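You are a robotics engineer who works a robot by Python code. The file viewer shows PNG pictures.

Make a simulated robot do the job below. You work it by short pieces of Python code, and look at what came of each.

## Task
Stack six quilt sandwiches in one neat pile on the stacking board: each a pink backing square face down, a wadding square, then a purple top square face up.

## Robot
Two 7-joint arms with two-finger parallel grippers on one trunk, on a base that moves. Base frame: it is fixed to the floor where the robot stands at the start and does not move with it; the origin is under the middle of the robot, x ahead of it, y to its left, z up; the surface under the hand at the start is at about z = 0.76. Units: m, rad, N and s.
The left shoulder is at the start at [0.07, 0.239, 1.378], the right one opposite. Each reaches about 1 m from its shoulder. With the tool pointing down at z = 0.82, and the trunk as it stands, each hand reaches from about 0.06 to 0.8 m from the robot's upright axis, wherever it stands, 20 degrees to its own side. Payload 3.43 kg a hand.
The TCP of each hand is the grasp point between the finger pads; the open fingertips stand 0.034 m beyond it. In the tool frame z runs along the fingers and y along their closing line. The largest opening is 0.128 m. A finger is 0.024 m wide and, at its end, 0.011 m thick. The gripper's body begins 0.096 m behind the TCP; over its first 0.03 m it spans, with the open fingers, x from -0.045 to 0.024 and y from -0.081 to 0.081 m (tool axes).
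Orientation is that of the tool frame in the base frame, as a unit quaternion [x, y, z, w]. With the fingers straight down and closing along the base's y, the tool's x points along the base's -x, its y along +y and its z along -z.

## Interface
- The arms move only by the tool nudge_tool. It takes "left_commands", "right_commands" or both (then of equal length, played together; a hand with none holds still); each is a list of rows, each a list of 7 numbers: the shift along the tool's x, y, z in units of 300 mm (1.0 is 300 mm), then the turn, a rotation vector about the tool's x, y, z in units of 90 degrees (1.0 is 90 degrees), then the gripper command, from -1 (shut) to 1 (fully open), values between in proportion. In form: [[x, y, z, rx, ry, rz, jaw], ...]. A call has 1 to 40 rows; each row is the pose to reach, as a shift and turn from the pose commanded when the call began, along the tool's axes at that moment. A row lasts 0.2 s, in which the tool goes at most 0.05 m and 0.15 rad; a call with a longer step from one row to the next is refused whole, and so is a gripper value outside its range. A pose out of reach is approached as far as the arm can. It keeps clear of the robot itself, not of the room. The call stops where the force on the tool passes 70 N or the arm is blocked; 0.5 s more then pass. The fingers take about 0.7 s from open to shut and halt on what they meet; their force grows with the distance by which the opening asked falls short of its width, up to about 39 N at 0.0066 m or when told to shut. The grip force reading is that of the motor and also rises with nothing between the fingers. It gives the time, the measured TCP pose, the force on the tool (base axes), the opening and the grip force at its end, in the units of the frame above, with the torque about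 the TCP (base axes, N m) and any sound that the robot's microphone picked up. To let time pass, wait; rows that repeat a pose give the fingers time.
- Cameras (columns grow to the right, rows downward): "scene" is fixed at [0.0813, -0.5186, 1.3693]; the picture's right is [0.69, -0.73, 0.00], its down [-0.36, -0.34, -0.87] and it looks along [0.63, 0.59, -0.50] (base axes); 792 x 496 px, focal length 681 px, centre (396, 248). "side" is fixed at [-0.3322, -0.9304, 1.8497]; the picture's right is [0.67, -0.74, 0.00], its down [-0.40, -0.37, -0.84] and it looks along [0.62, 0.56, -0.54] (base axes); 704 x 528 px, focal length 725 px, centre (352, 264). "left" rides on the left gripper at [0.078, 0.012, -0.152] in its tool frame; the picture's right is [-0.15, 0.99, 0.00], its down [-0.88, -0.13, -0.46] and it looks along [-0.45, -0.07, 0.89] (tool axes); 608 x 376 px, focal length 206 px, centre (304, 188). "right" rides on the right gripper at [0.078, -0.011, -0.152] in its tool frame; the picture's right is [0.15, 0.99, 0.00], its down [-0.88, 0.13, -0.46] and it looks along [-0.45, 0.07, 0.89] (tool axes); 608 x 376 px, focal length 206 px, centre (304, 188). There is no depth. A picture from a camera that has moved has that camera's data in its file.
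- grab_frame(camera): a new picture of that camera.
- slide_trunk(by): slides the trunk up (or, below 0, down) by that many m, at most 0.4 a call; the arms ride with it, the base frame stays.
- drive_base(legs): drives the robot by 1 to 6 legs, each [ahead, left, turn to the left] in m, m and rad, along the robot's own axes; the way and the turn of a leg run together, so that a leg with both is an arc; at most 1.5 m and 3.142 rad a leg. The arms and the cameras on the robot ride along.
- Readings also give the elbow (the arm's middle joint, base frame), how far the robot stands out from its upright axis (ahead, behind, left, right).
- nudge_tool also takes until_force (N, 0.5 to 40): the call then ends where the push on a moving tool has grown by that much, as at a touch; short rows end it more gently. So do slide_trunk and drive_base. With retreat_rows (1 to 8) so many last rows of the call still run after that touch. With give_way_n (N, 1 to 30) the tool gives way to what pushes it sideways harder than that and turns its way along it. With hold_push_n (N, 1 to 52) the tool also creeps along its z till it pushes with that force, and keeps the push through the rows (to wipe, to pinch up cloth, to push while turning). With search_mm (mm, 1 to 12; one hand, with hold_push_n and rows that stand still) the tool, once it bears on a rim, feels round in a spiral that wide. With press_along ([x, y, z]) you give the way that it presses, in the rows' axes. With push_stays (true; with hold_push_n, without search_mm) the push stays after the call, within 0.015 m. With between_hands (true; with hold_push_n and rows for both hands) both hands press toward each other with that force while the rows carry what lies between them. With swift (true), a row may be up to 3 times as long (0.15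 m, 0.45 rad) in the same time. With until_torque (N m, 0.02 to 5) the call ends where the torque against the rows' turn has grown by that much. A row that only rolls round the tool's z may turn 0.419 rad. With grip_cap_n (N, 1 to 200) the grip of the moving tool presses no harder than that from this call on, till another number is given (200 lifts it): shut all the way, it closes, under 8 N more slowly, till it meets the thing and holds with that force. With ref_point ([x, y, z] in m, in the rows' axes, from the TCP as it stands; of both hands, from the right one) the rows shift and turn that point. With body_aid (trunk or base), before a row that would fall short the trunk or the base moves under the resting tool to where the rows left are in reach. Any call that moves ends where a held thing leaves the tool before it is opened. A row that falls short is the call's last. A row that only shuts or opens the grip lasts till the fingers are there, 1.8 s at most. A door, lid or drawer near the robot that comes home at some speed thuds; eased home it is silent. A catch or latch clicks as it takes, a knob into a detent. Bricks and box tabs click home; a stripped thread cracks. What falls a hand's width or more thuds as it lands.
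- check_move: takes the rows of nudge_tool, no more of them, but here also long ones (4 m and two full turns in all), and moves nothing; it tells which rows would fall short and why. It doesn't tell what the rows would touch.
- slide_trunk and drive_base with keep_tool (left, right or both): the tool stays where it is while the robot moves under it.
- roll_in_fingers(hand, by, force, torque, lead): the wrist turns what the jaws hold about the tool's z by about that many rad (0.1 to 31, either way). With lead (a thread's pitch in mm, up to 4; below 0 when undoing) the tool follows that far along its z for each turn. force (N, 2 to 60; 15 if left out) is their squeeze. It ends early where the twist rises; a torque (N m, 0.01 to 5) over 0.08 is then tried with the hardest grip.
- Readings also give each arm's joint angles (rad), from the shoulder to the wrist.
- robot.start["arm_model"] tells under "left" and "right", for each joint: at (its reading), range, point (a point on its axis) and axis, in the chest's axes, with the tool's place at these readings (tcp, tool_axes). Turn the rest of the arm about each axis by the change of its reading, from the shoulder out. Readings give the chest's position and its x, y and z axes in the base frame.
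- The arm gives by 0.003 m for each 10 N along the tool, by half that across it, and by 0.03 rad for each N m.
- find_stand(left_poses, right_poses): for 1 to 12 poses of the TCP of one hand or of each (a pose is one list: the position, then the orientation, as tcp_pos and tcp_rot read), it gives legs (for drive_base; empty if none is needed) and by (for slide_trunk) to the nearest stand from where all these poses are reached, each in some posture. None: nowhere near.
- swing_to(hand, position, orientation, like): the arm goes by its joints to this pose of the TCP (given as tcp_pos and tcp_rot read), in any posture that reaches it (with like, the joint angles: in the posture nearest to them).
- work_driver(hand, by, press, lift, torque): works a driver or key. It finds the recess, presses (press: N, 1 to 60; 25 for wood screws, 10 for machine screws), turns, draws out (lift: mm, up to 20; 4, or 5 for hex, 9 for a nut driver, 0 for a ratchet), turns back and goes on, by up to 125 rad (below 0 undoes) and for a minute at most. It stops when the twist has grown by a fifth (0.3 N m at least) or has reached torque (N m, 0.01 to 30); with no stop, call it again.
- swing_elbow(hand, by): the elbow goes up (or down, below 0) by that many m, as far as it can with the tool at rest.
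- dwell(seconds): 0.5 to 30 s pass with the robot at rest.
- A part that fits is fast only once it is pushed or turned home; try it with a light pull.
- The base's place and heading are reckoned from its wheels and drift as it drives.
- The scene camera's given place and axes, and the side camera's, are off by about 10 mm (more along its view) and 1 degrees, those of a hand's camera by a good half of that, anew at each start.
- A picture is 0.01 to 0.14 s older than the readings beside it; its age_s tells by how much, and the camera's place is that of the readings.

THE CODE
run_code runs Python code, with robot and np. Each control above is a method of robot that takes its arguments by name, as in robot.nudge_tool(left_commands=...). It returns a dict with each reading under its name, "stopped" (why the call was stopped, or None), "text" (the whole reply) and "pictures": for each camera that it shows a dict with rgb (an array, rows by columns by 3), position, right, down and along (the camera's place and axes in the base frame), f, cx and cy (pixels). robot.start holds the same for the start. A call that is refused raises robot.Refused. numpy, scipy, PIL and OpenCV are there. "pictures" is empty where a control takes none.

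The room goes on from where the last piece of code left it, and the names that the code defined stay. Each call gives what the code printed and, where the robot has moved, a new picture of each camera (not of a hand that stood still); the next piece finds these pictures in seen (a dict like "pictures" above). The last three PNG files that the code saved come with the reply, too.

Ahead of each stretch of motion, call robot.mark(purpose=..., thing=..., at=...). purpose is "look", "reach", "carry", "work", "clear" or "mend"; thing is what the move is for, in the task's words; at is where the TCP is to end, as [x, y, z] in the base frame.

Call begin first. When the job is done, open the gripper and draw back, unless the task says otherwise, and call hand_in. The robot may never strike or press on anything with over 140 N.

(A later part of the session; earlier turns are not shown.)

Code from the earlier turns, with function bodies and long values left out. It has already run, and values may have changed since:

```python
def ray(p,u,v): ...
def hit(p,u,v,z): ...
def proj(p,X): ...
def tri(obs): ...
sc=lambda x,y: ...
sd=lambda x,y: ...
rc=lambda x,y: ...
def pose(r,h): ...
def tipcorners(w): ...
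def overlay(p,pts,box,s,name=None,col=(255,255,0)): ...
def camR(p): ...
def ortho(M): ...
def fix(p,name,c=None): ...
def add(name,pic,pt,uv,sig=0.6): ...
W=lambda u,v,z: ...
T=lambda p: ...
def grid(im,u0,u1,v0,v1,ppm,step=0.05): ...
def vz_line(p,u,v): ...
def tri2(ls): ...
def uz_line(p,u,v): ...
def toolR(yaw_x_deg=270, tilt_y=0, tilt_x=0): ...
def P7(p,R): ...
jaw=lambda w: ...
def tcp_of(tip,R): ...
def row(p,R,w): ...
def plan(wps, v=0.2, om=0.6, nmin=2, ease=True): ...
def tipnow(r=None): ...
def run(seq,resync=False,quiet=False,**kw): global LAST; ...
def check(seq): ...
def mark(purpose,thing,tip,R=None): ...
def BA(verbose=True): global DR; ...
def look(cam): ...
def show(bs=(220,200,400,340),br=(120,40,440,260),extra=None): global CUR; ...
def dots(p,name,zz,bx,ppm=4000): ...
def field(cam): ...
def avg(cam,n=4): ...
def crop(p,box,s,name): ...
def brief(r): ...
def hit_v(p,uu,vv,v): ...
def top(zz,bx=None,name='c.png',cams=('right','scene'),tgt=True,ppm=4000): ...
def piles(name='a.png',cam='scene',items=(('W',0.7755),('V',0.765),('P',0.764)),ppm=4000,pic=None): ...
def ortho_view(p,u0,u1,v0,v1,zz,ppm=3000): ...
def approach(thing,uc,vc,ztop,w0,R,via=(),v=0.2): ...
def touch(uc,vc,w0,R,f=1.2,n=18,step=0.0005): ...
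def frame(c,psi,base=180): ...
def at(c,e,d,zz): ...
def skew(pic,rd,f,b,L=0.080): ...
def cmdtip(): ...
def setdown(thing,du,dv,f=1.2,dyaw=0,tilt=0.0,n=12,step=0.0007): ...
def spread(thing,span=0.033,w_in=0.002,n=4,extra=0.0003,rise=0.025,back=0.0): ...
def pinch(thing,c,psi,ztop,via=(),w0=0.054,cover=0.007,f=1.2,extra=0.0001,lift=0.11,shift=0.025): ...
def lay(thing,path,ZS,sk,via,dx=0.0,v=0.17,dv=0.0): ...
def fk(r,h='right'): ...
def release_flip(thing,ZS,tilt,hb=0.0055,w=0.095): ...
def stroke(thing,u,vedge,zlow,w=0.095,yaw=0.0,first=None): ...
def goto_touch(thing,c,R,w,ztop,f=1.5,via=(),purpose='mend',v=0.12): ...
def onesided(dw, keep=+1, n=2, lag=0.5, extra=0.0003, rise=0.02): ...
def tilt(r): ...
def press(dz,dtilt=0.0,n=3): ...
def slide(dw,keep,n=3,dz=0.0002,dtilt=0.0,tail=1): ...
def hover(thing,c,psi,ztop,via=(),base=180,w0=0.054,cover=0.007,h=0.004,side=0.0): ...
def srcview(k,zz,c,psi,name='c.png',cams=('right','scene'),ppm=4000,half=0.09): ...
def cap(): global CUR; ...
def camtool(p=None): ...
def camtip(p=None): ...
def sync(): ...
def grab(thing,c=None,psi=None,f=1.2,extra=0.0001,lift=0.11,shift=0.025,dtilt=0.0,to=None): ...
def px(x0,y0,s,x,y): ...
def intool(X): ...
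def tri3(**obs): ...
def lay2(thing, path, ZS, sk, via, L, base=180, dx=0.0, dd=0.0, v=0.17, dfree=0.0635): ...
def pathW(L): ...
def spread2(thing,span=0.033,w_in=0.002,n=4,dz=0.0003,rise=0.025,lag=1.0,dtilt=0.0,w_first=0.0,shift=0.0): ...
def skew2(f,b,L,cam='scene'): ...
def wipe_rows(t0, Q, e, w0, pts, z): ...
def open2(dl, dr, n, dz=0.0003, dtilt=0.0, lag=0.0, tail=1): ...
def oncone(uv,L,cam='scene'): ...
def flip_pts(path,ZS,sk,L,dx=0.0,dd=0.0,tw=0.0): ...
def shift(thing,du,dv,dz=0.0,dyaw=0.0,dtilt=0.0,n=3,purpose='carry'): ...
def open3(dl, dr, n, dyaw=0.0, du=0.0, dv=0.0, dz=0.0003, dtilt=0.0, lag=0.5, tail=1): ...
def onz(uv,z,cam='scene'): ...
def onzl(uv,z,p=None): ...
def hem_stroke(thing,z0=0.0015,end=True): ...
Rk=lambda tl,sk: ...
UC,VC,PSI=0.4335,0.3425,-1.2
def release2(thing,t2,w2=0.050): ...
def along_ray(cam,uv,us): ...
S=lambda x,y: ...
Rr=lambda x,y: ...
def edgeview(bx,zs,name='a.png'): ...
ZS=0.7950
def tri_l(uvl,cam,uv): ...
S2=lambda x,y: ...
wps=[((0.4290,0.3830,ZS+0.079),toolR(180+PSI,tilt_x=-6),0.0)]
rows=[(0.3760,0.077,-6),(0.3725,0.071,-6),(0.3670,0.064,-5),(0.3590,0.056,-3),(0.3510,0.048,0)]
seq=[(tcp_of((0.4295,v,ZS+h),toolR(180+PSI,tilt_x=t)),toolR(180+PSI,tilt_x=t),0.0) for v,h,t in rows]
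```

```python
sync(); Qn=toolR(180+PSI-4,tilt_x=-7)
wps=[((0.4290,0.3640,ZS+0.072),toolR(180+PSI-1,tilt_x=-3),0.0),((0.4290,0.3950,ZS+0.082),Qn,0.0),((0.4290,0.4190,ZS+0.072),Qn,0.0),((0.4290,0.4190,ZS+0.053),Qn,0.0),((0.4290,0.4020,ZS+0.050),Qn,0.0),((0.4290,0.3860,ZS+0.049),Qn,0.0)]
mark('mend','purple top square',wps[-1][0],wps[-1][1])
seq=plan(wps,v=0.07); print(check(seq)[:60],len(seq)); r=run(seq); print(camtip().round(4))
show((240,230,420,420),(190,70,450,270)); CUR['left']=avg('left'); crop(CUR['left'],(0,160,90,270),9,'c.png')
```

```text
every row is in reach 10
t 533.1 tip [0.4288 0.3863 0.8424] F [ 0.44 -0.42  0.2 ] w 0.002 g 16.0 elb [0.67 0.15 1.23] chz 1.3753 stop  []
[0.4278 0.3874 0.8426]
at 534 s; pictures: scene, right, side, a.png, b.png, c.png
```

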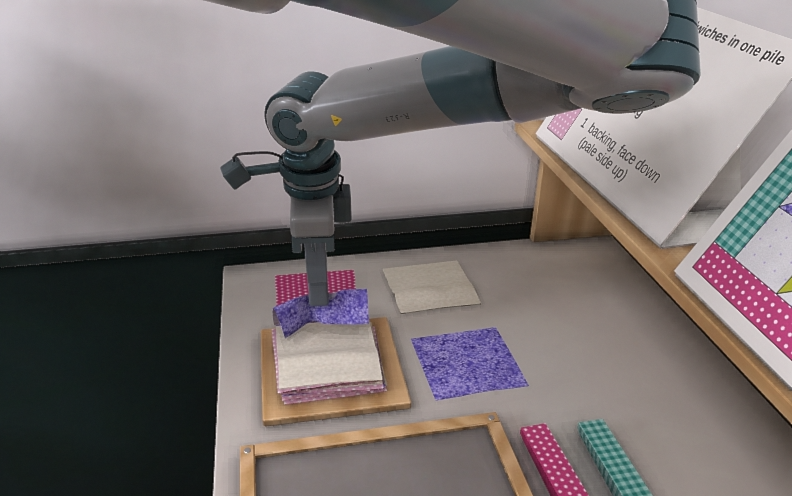

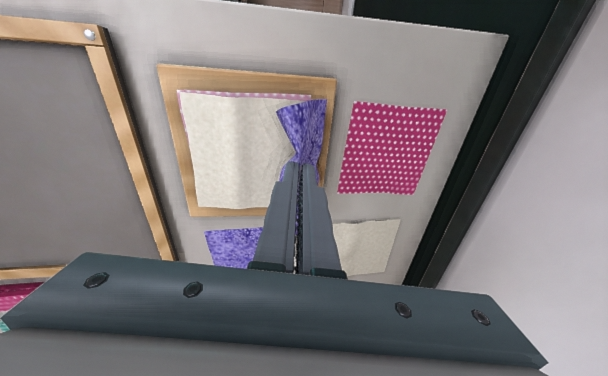

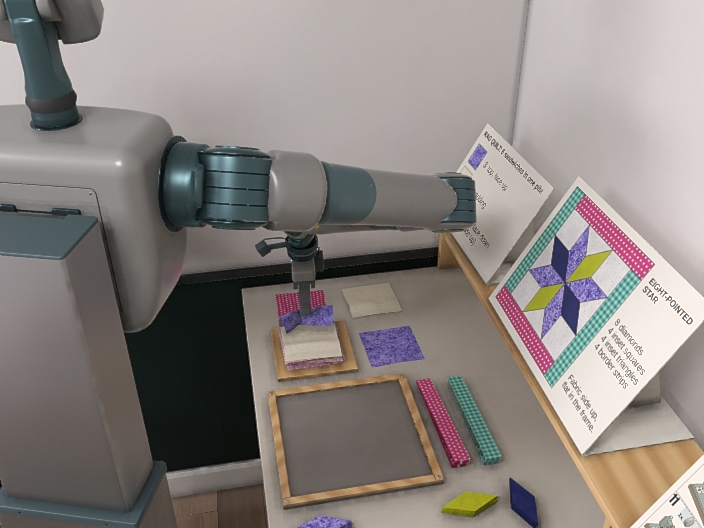

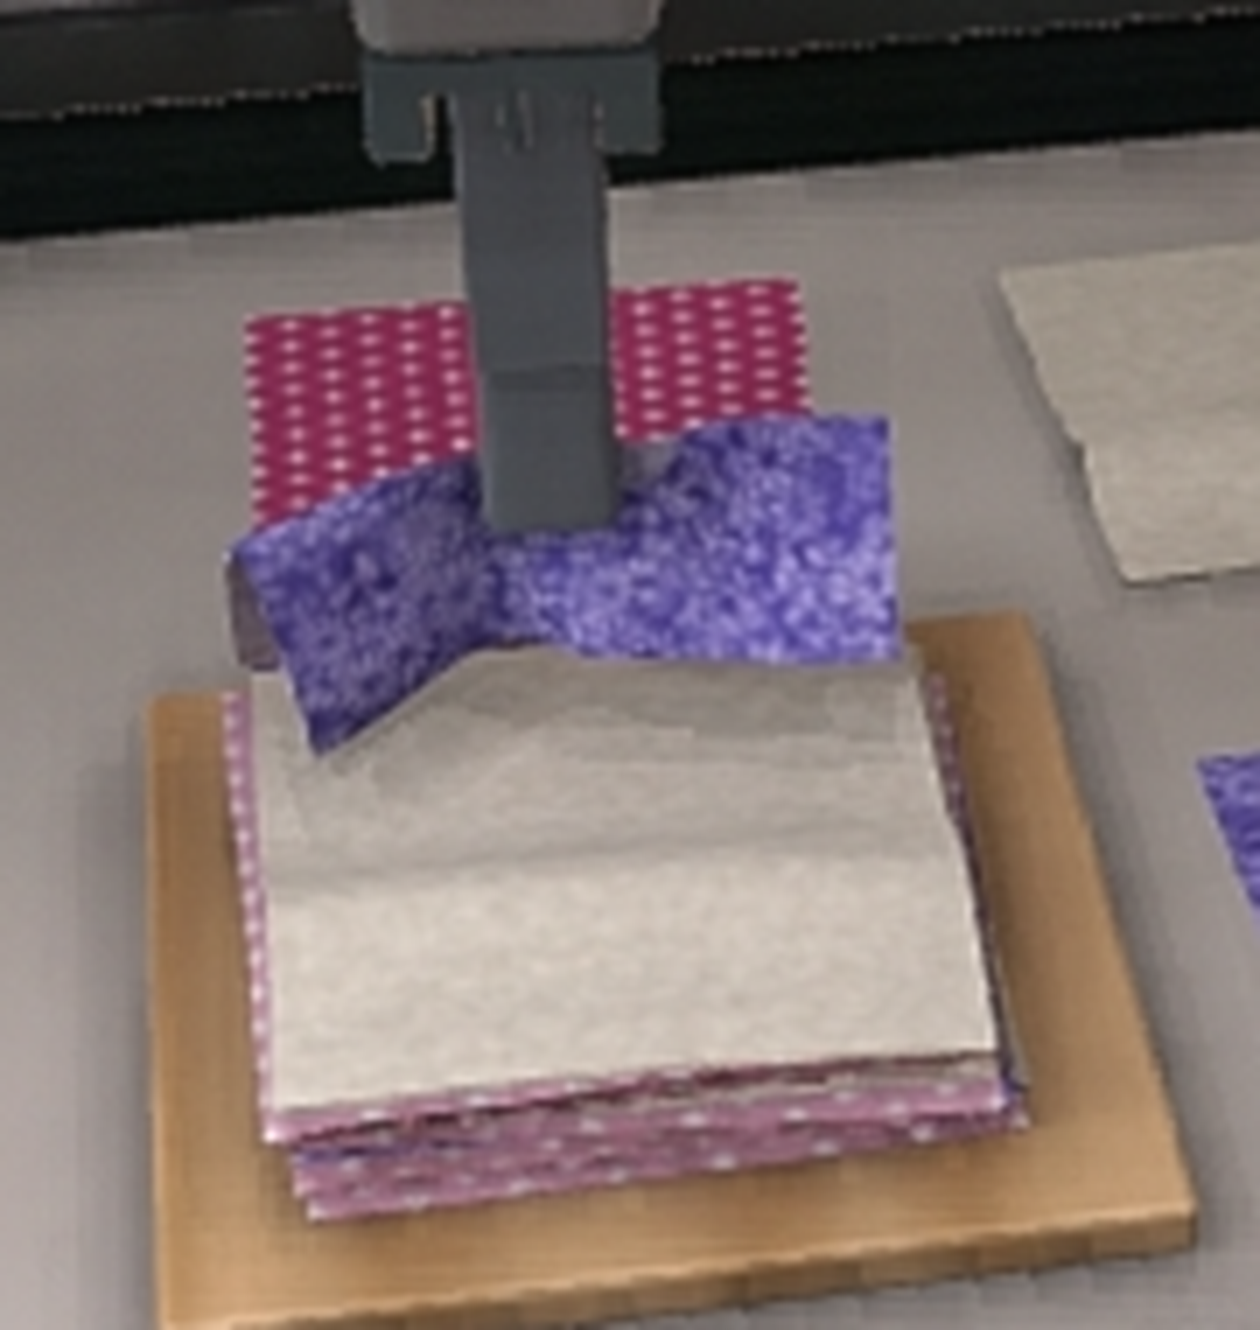

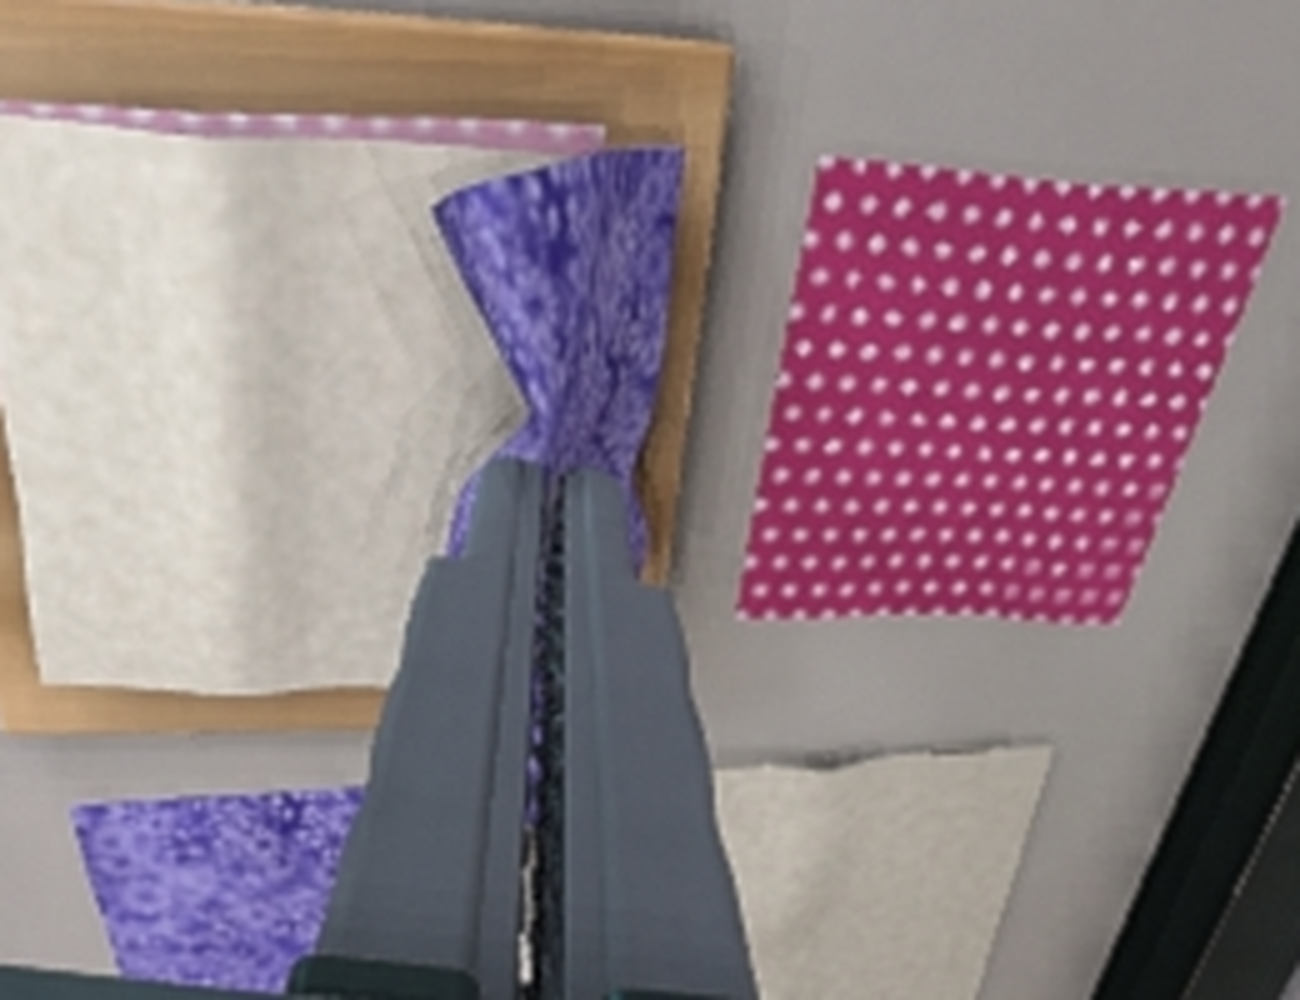

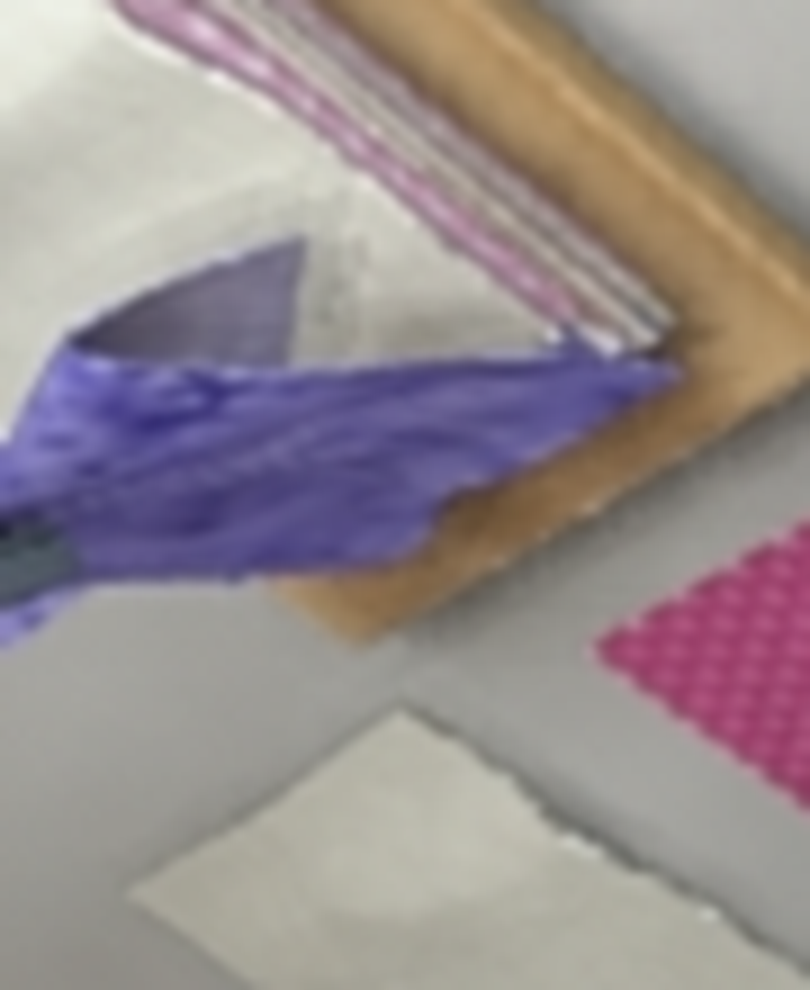

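```python
sync()
rows=[(0.3770,0.0465,-6,-3.5),(0.3660,0.0440,-3,-3),(0.3550,0.0415,1,-2),(0.3460,0.0395,5,-1.5)]
seq=[(tcp_of((0.4290,v,ZS+h),toolR(180+PSI+y,tilt_x=t)),toolR(180+PSI+y,tilt_x=t),0.0) for v,h,t,y in rows]
mark('carry','purple top square',(0.429,0.346,ZS+0.0395),seq[-1][1])
r=run(seq); print(camtip().round(4))
show((240,260,420,420),(190,70,450,270)); top(0.7945)
```

```text
t 535.1 tip [0.4291 0.3456 0.8357] F [ 0.9  1.3 -0.3] w 0.002 g 15.8 elb [0.67 0.16 1.23] chz 1.3724 stop  []
[0.4292 0.3454 0.8345]
at 535 s; pictures: scene, right, side, a.png, b.png, c.png
```

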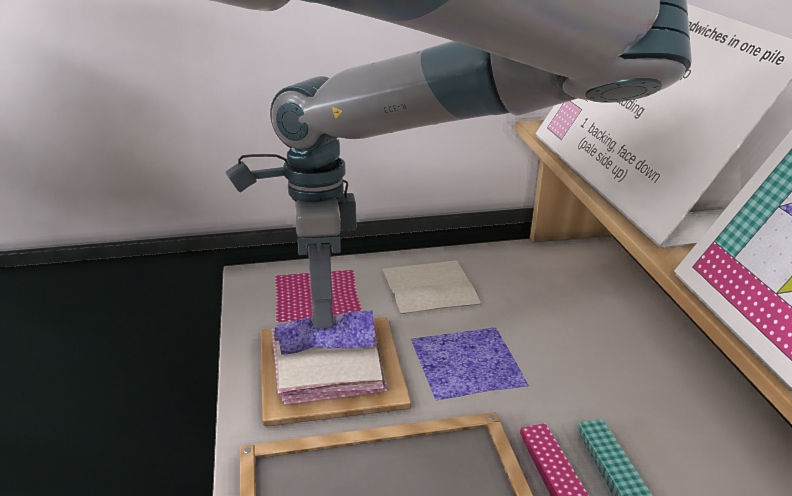

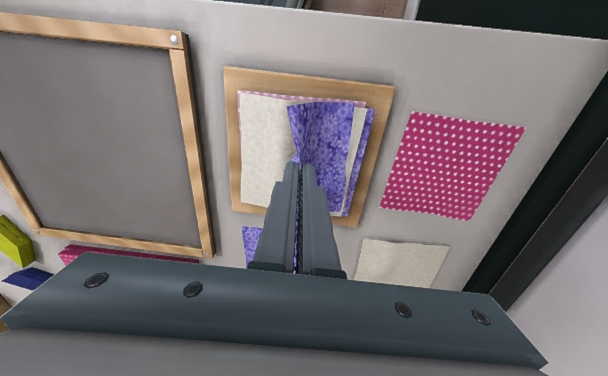

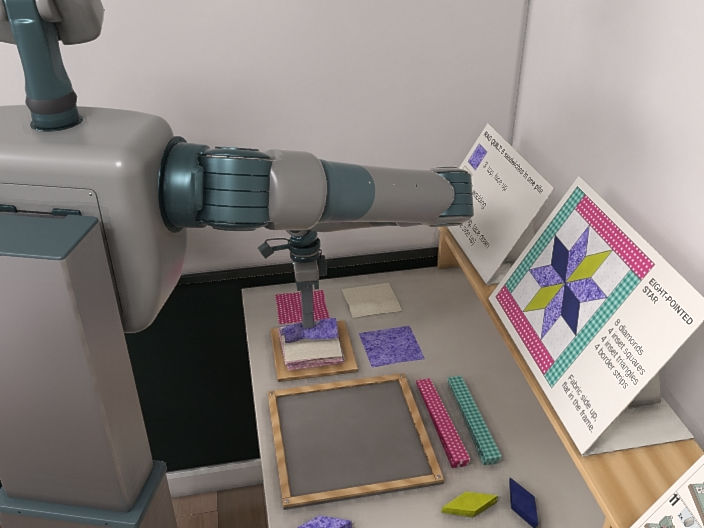

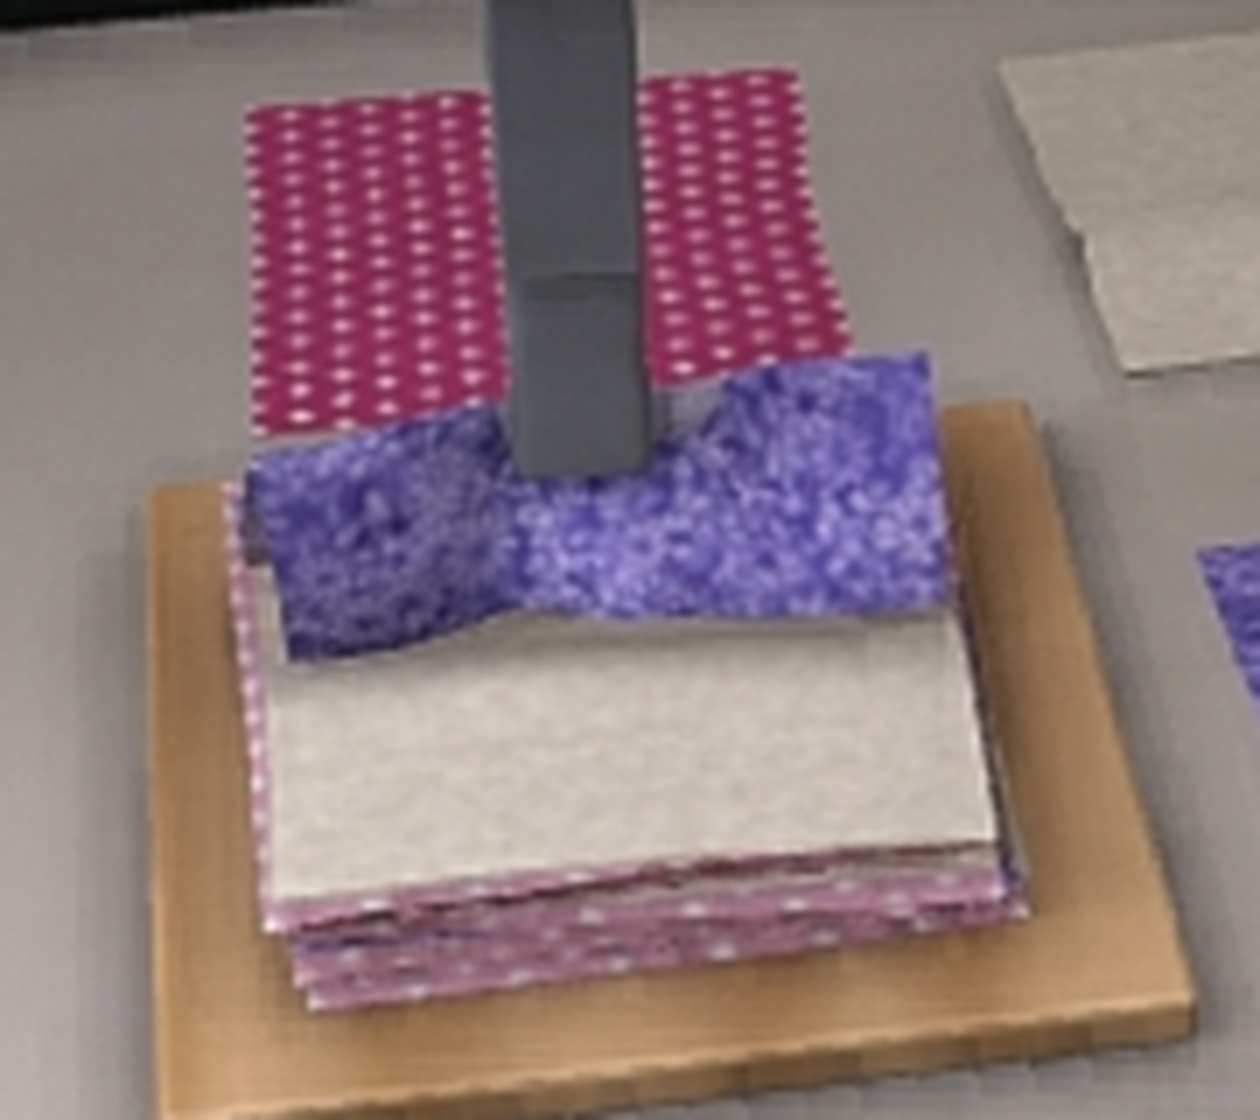

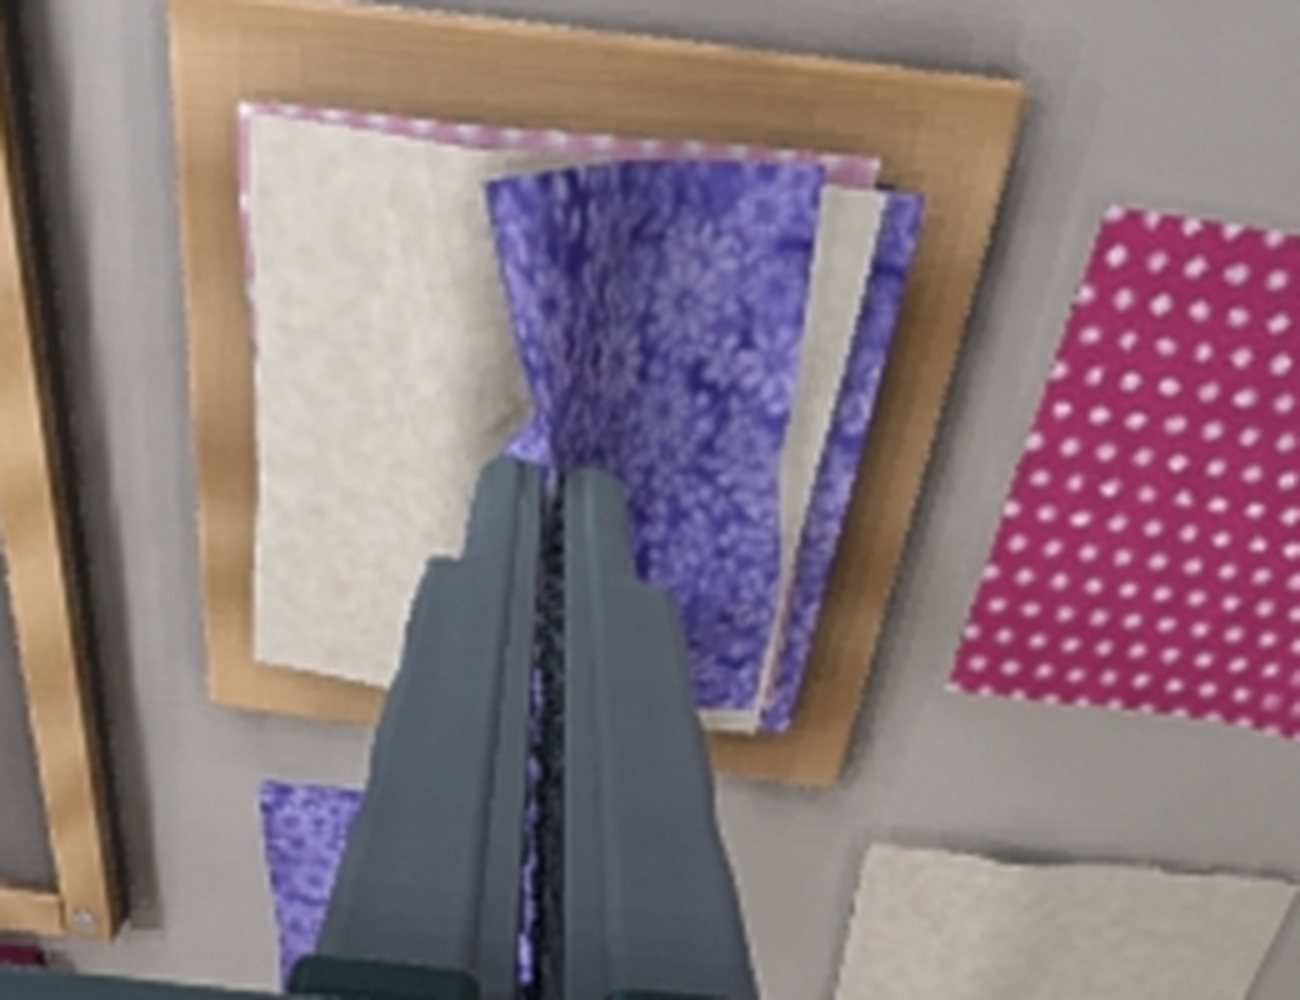

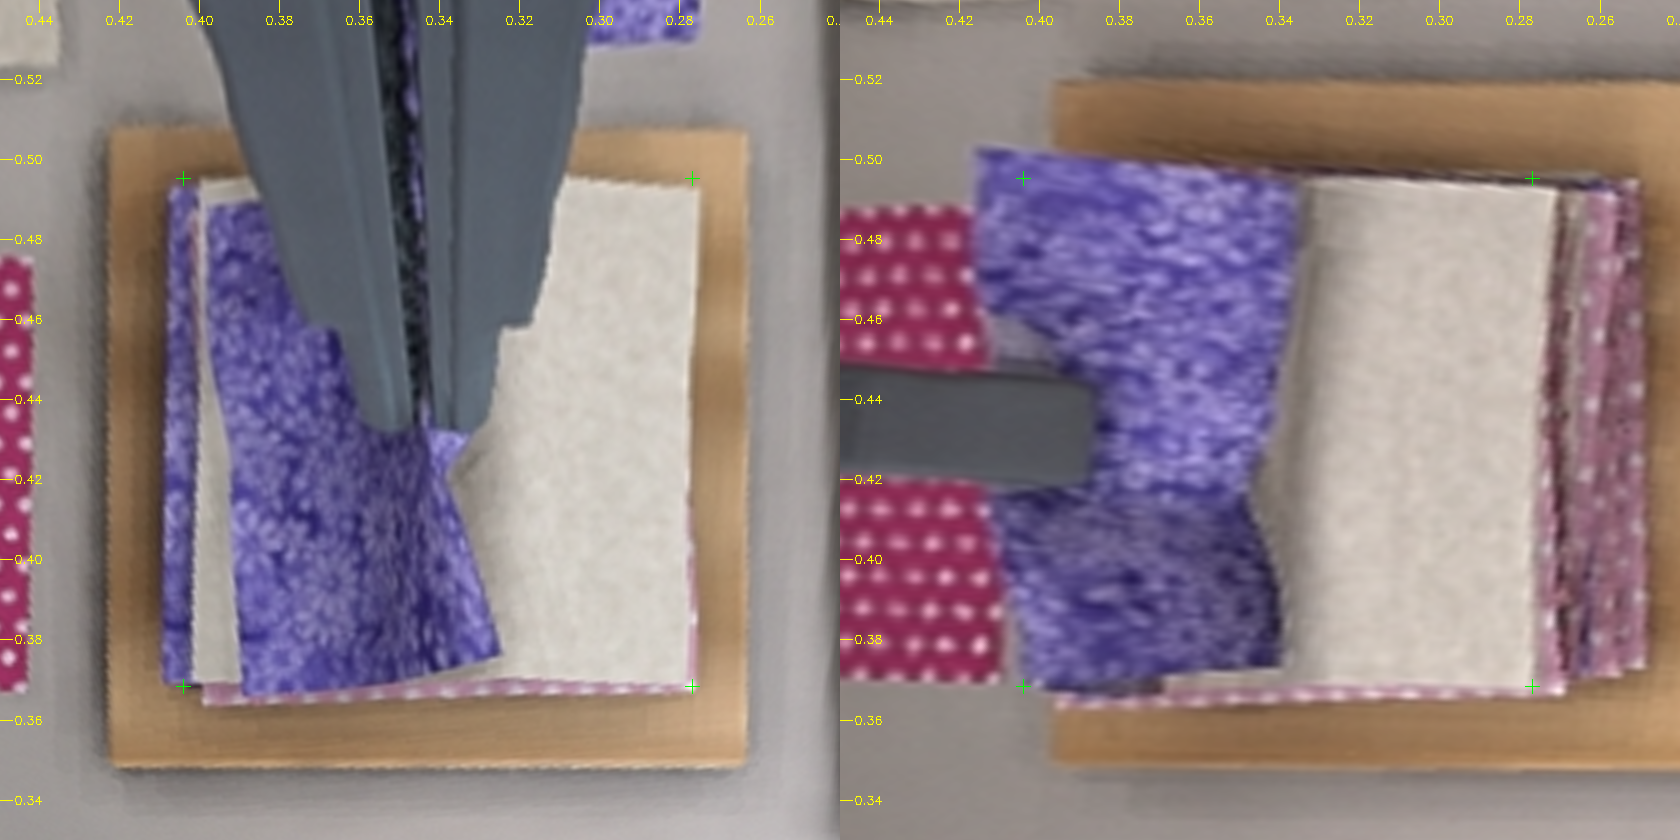

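```python
CUR['left']=avg('left'); crop(CUR['left'],(0,140,75,235),12,'a.png'); crop(avg('side'),(268,303,350,365),15,'b.png'); crop(avg('scene'),(268,300,385,370),11,'c.png')
```

```text
at 535 s; pictures: a.png, b.png, c.png
```

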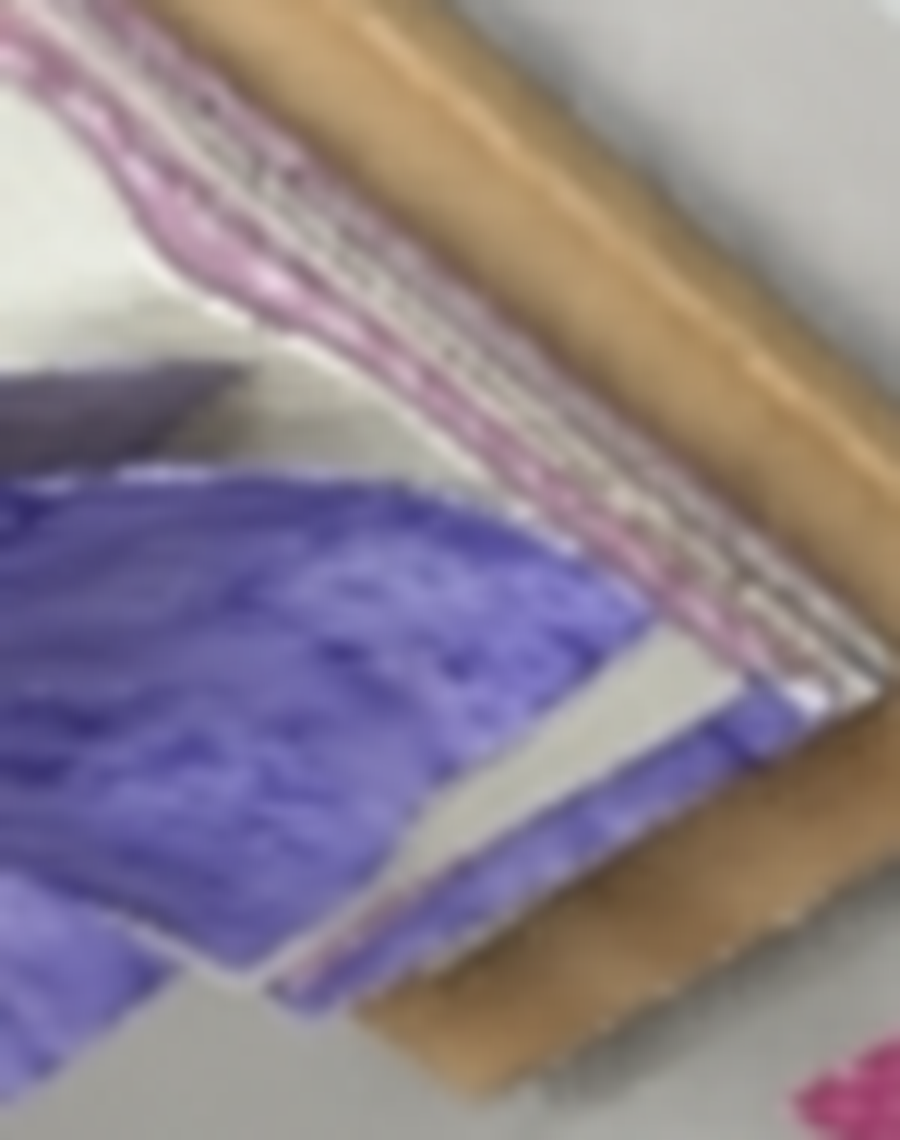

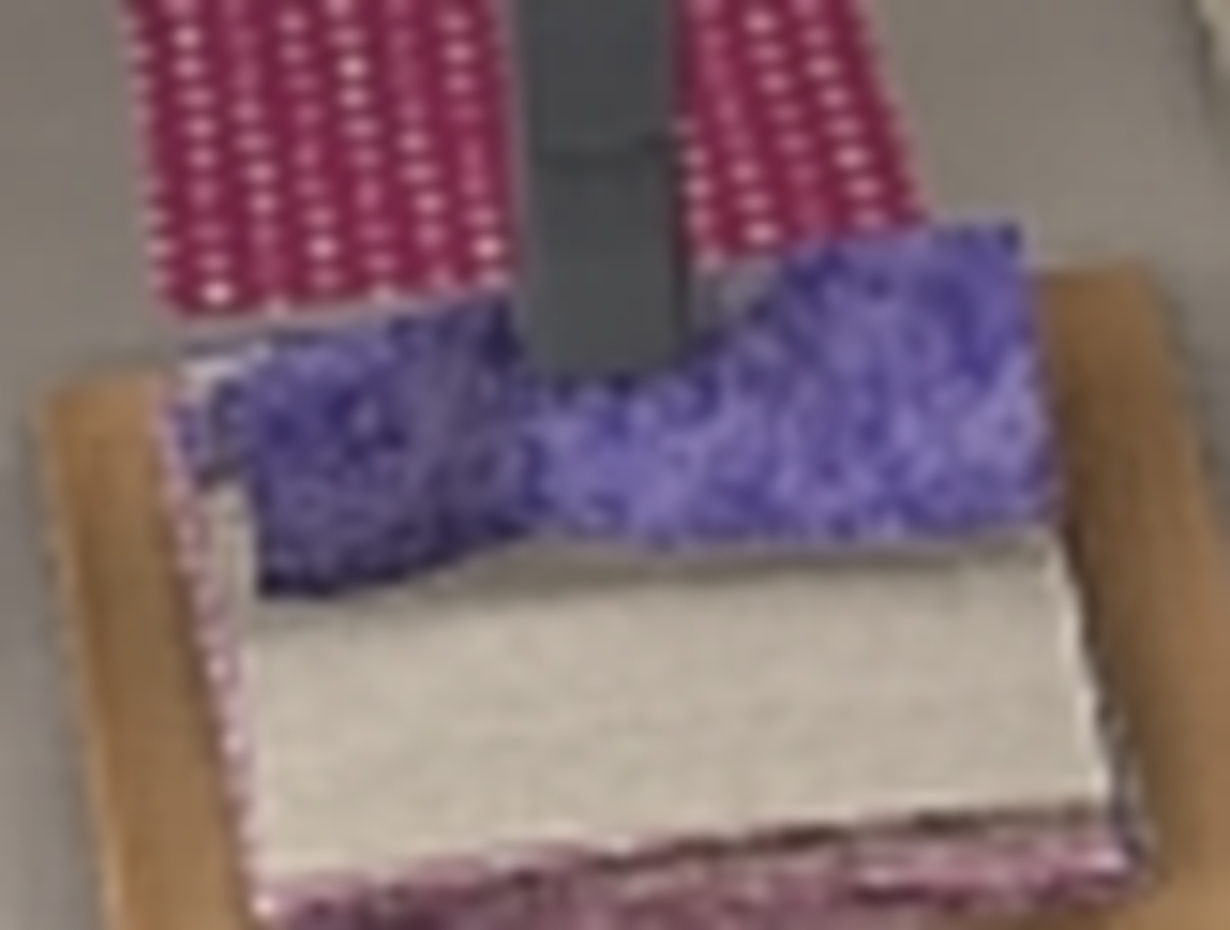

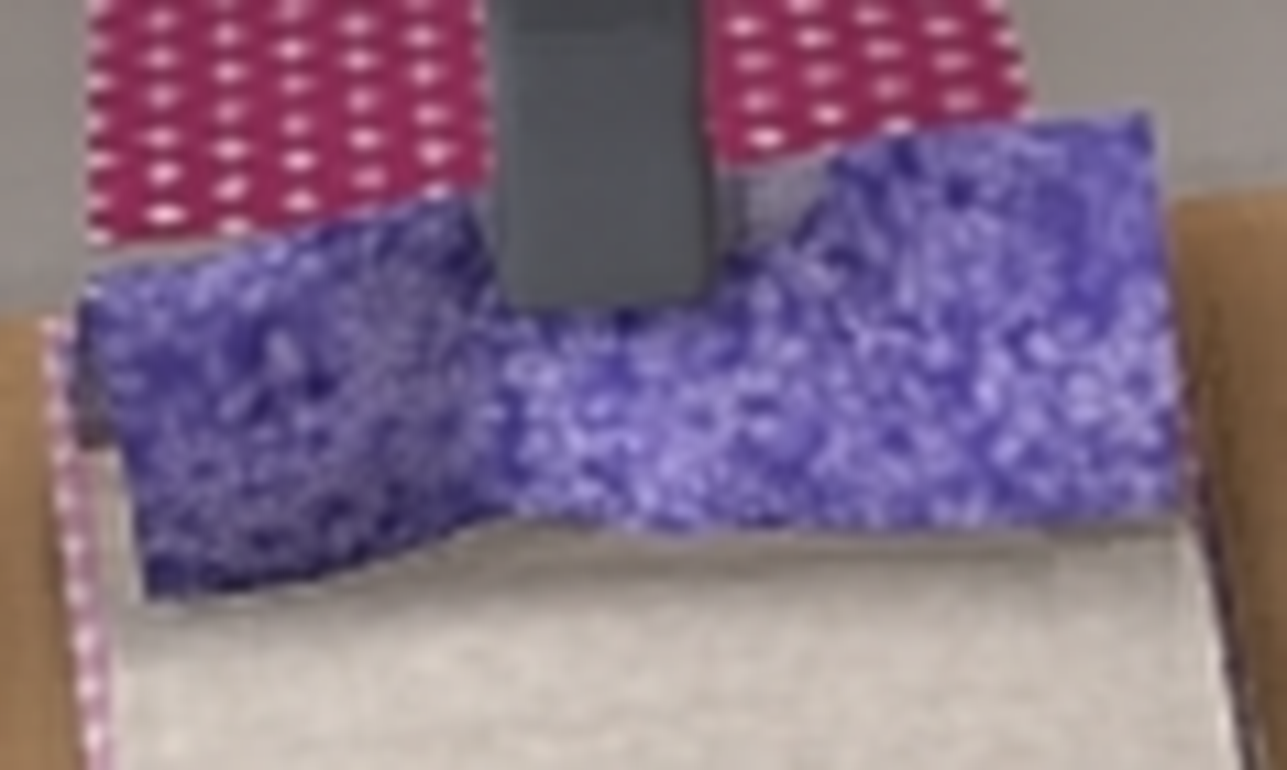

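```python
sync()
rows=[(0.3490,0.0430,12,-2),(0.3505,0.0435,20,-2.5),(0.3495,0.0415,27,-3),(0.3480,0.0385,33,-3.5)]
seq=[(tcp_of((0.4295,v,ZS+h),toolR(180+PSI+y,tilt_x=t)),toolR(180+PSI+y,tilt_x=t),0.0) for v,h,t,y in rows]
mark('carry','purple top square',(0.4295,0.348,ZS+0.0385),seq[-1][1])
r=run(seq); print(camtip().round(4))
show((240,260,420,420),(190,70,450,270)); CUR['left']=avg('left'); crop(CUR['left'],(0,140,75,235),10,'c.png')
```

```text
t 536.6 tip [0.4288 0.3483 0.8327] F [-1.02  1.36  0.3 ] w 0.0021 g 16.1 elb [0.61 0.24 1.22] chz 1.3724 stop  []
[0.4293 0.3472 0.8334]
at 537 s; pictures: scene, right, side, a.png, b.png, c.png
```

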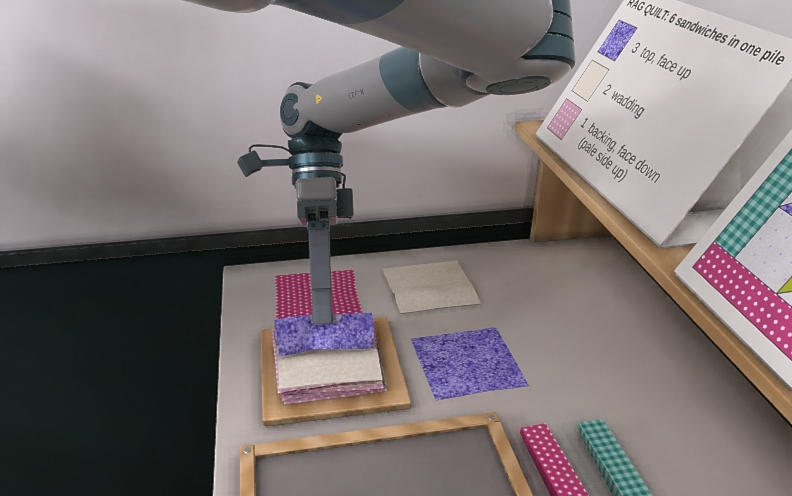

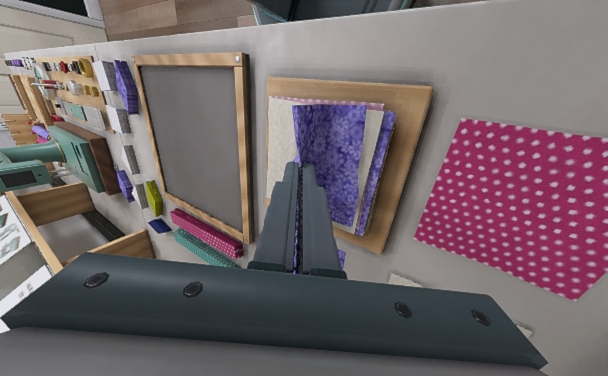

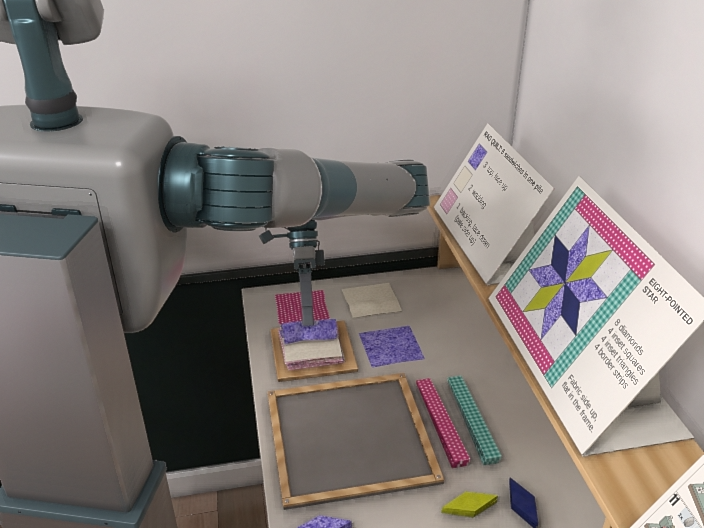

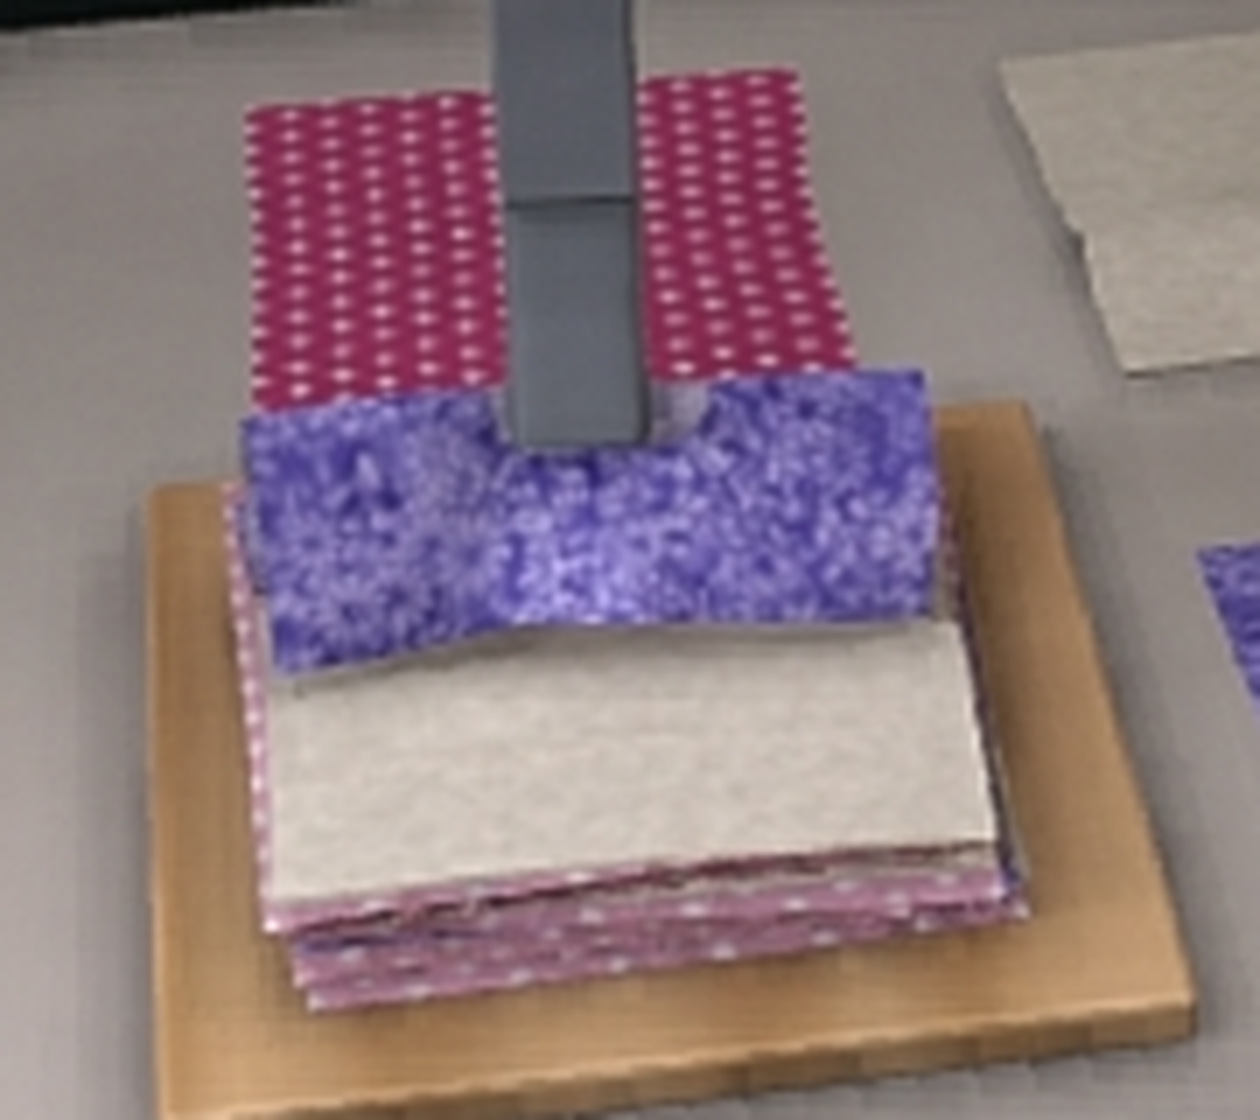

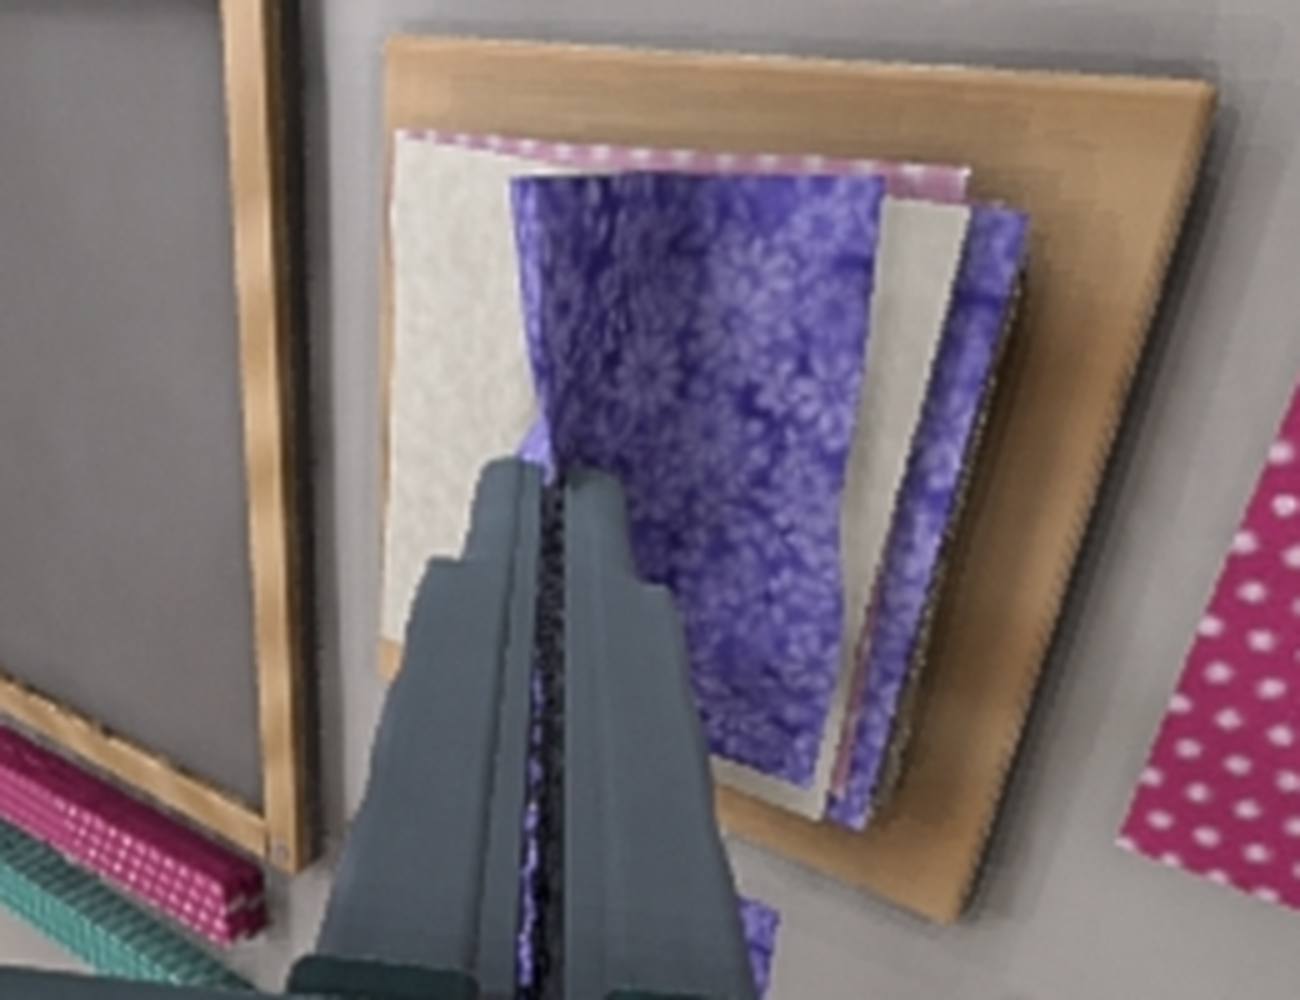

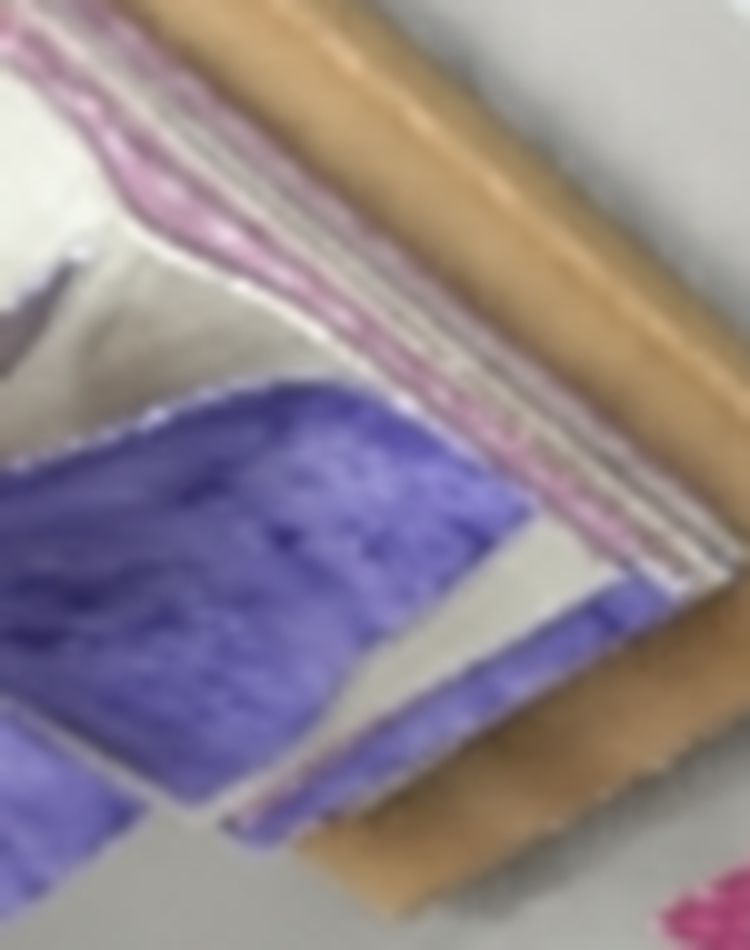

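```python
sync()
rows=[(0.3430,0.0340,35,-3.5),(0.3420,0.0275,35,-3.5),(0.3430,0.0210,33,-3.5),(0.3435,0.0155,28,-3.5)]
seq=[(tcp_of((0.4300,v,ZS+h),toolR(180+PSI+y,tilt_x=t)),toolR(180+PSI+y,tilt_x=t),0.0) for v,h,t,y in rows]
mark('carry','purple top square',(0.430,0.3435,ZS+0.0155),seq[-1][1])
r=run(seq); print(camtip().round(4))
show((240,260,420,420),(190,70,450,270)); CUR['left']=avg('left'); crop(CUR['left'],(0,140,75,235),10,'c.png')
```

```text
t 538.1 tip [0.4308 0.3456 0.8108] F [-0.22 -0.04  0.4 ] w 0.0021 g 16.1 elb [0.62 0.23 1.21] chz 1.3724 stop  []
[0.4306 0.3442 0.811 ]
at 538 s; pictures: scene, right, side, a.png, b.png, c.png
```

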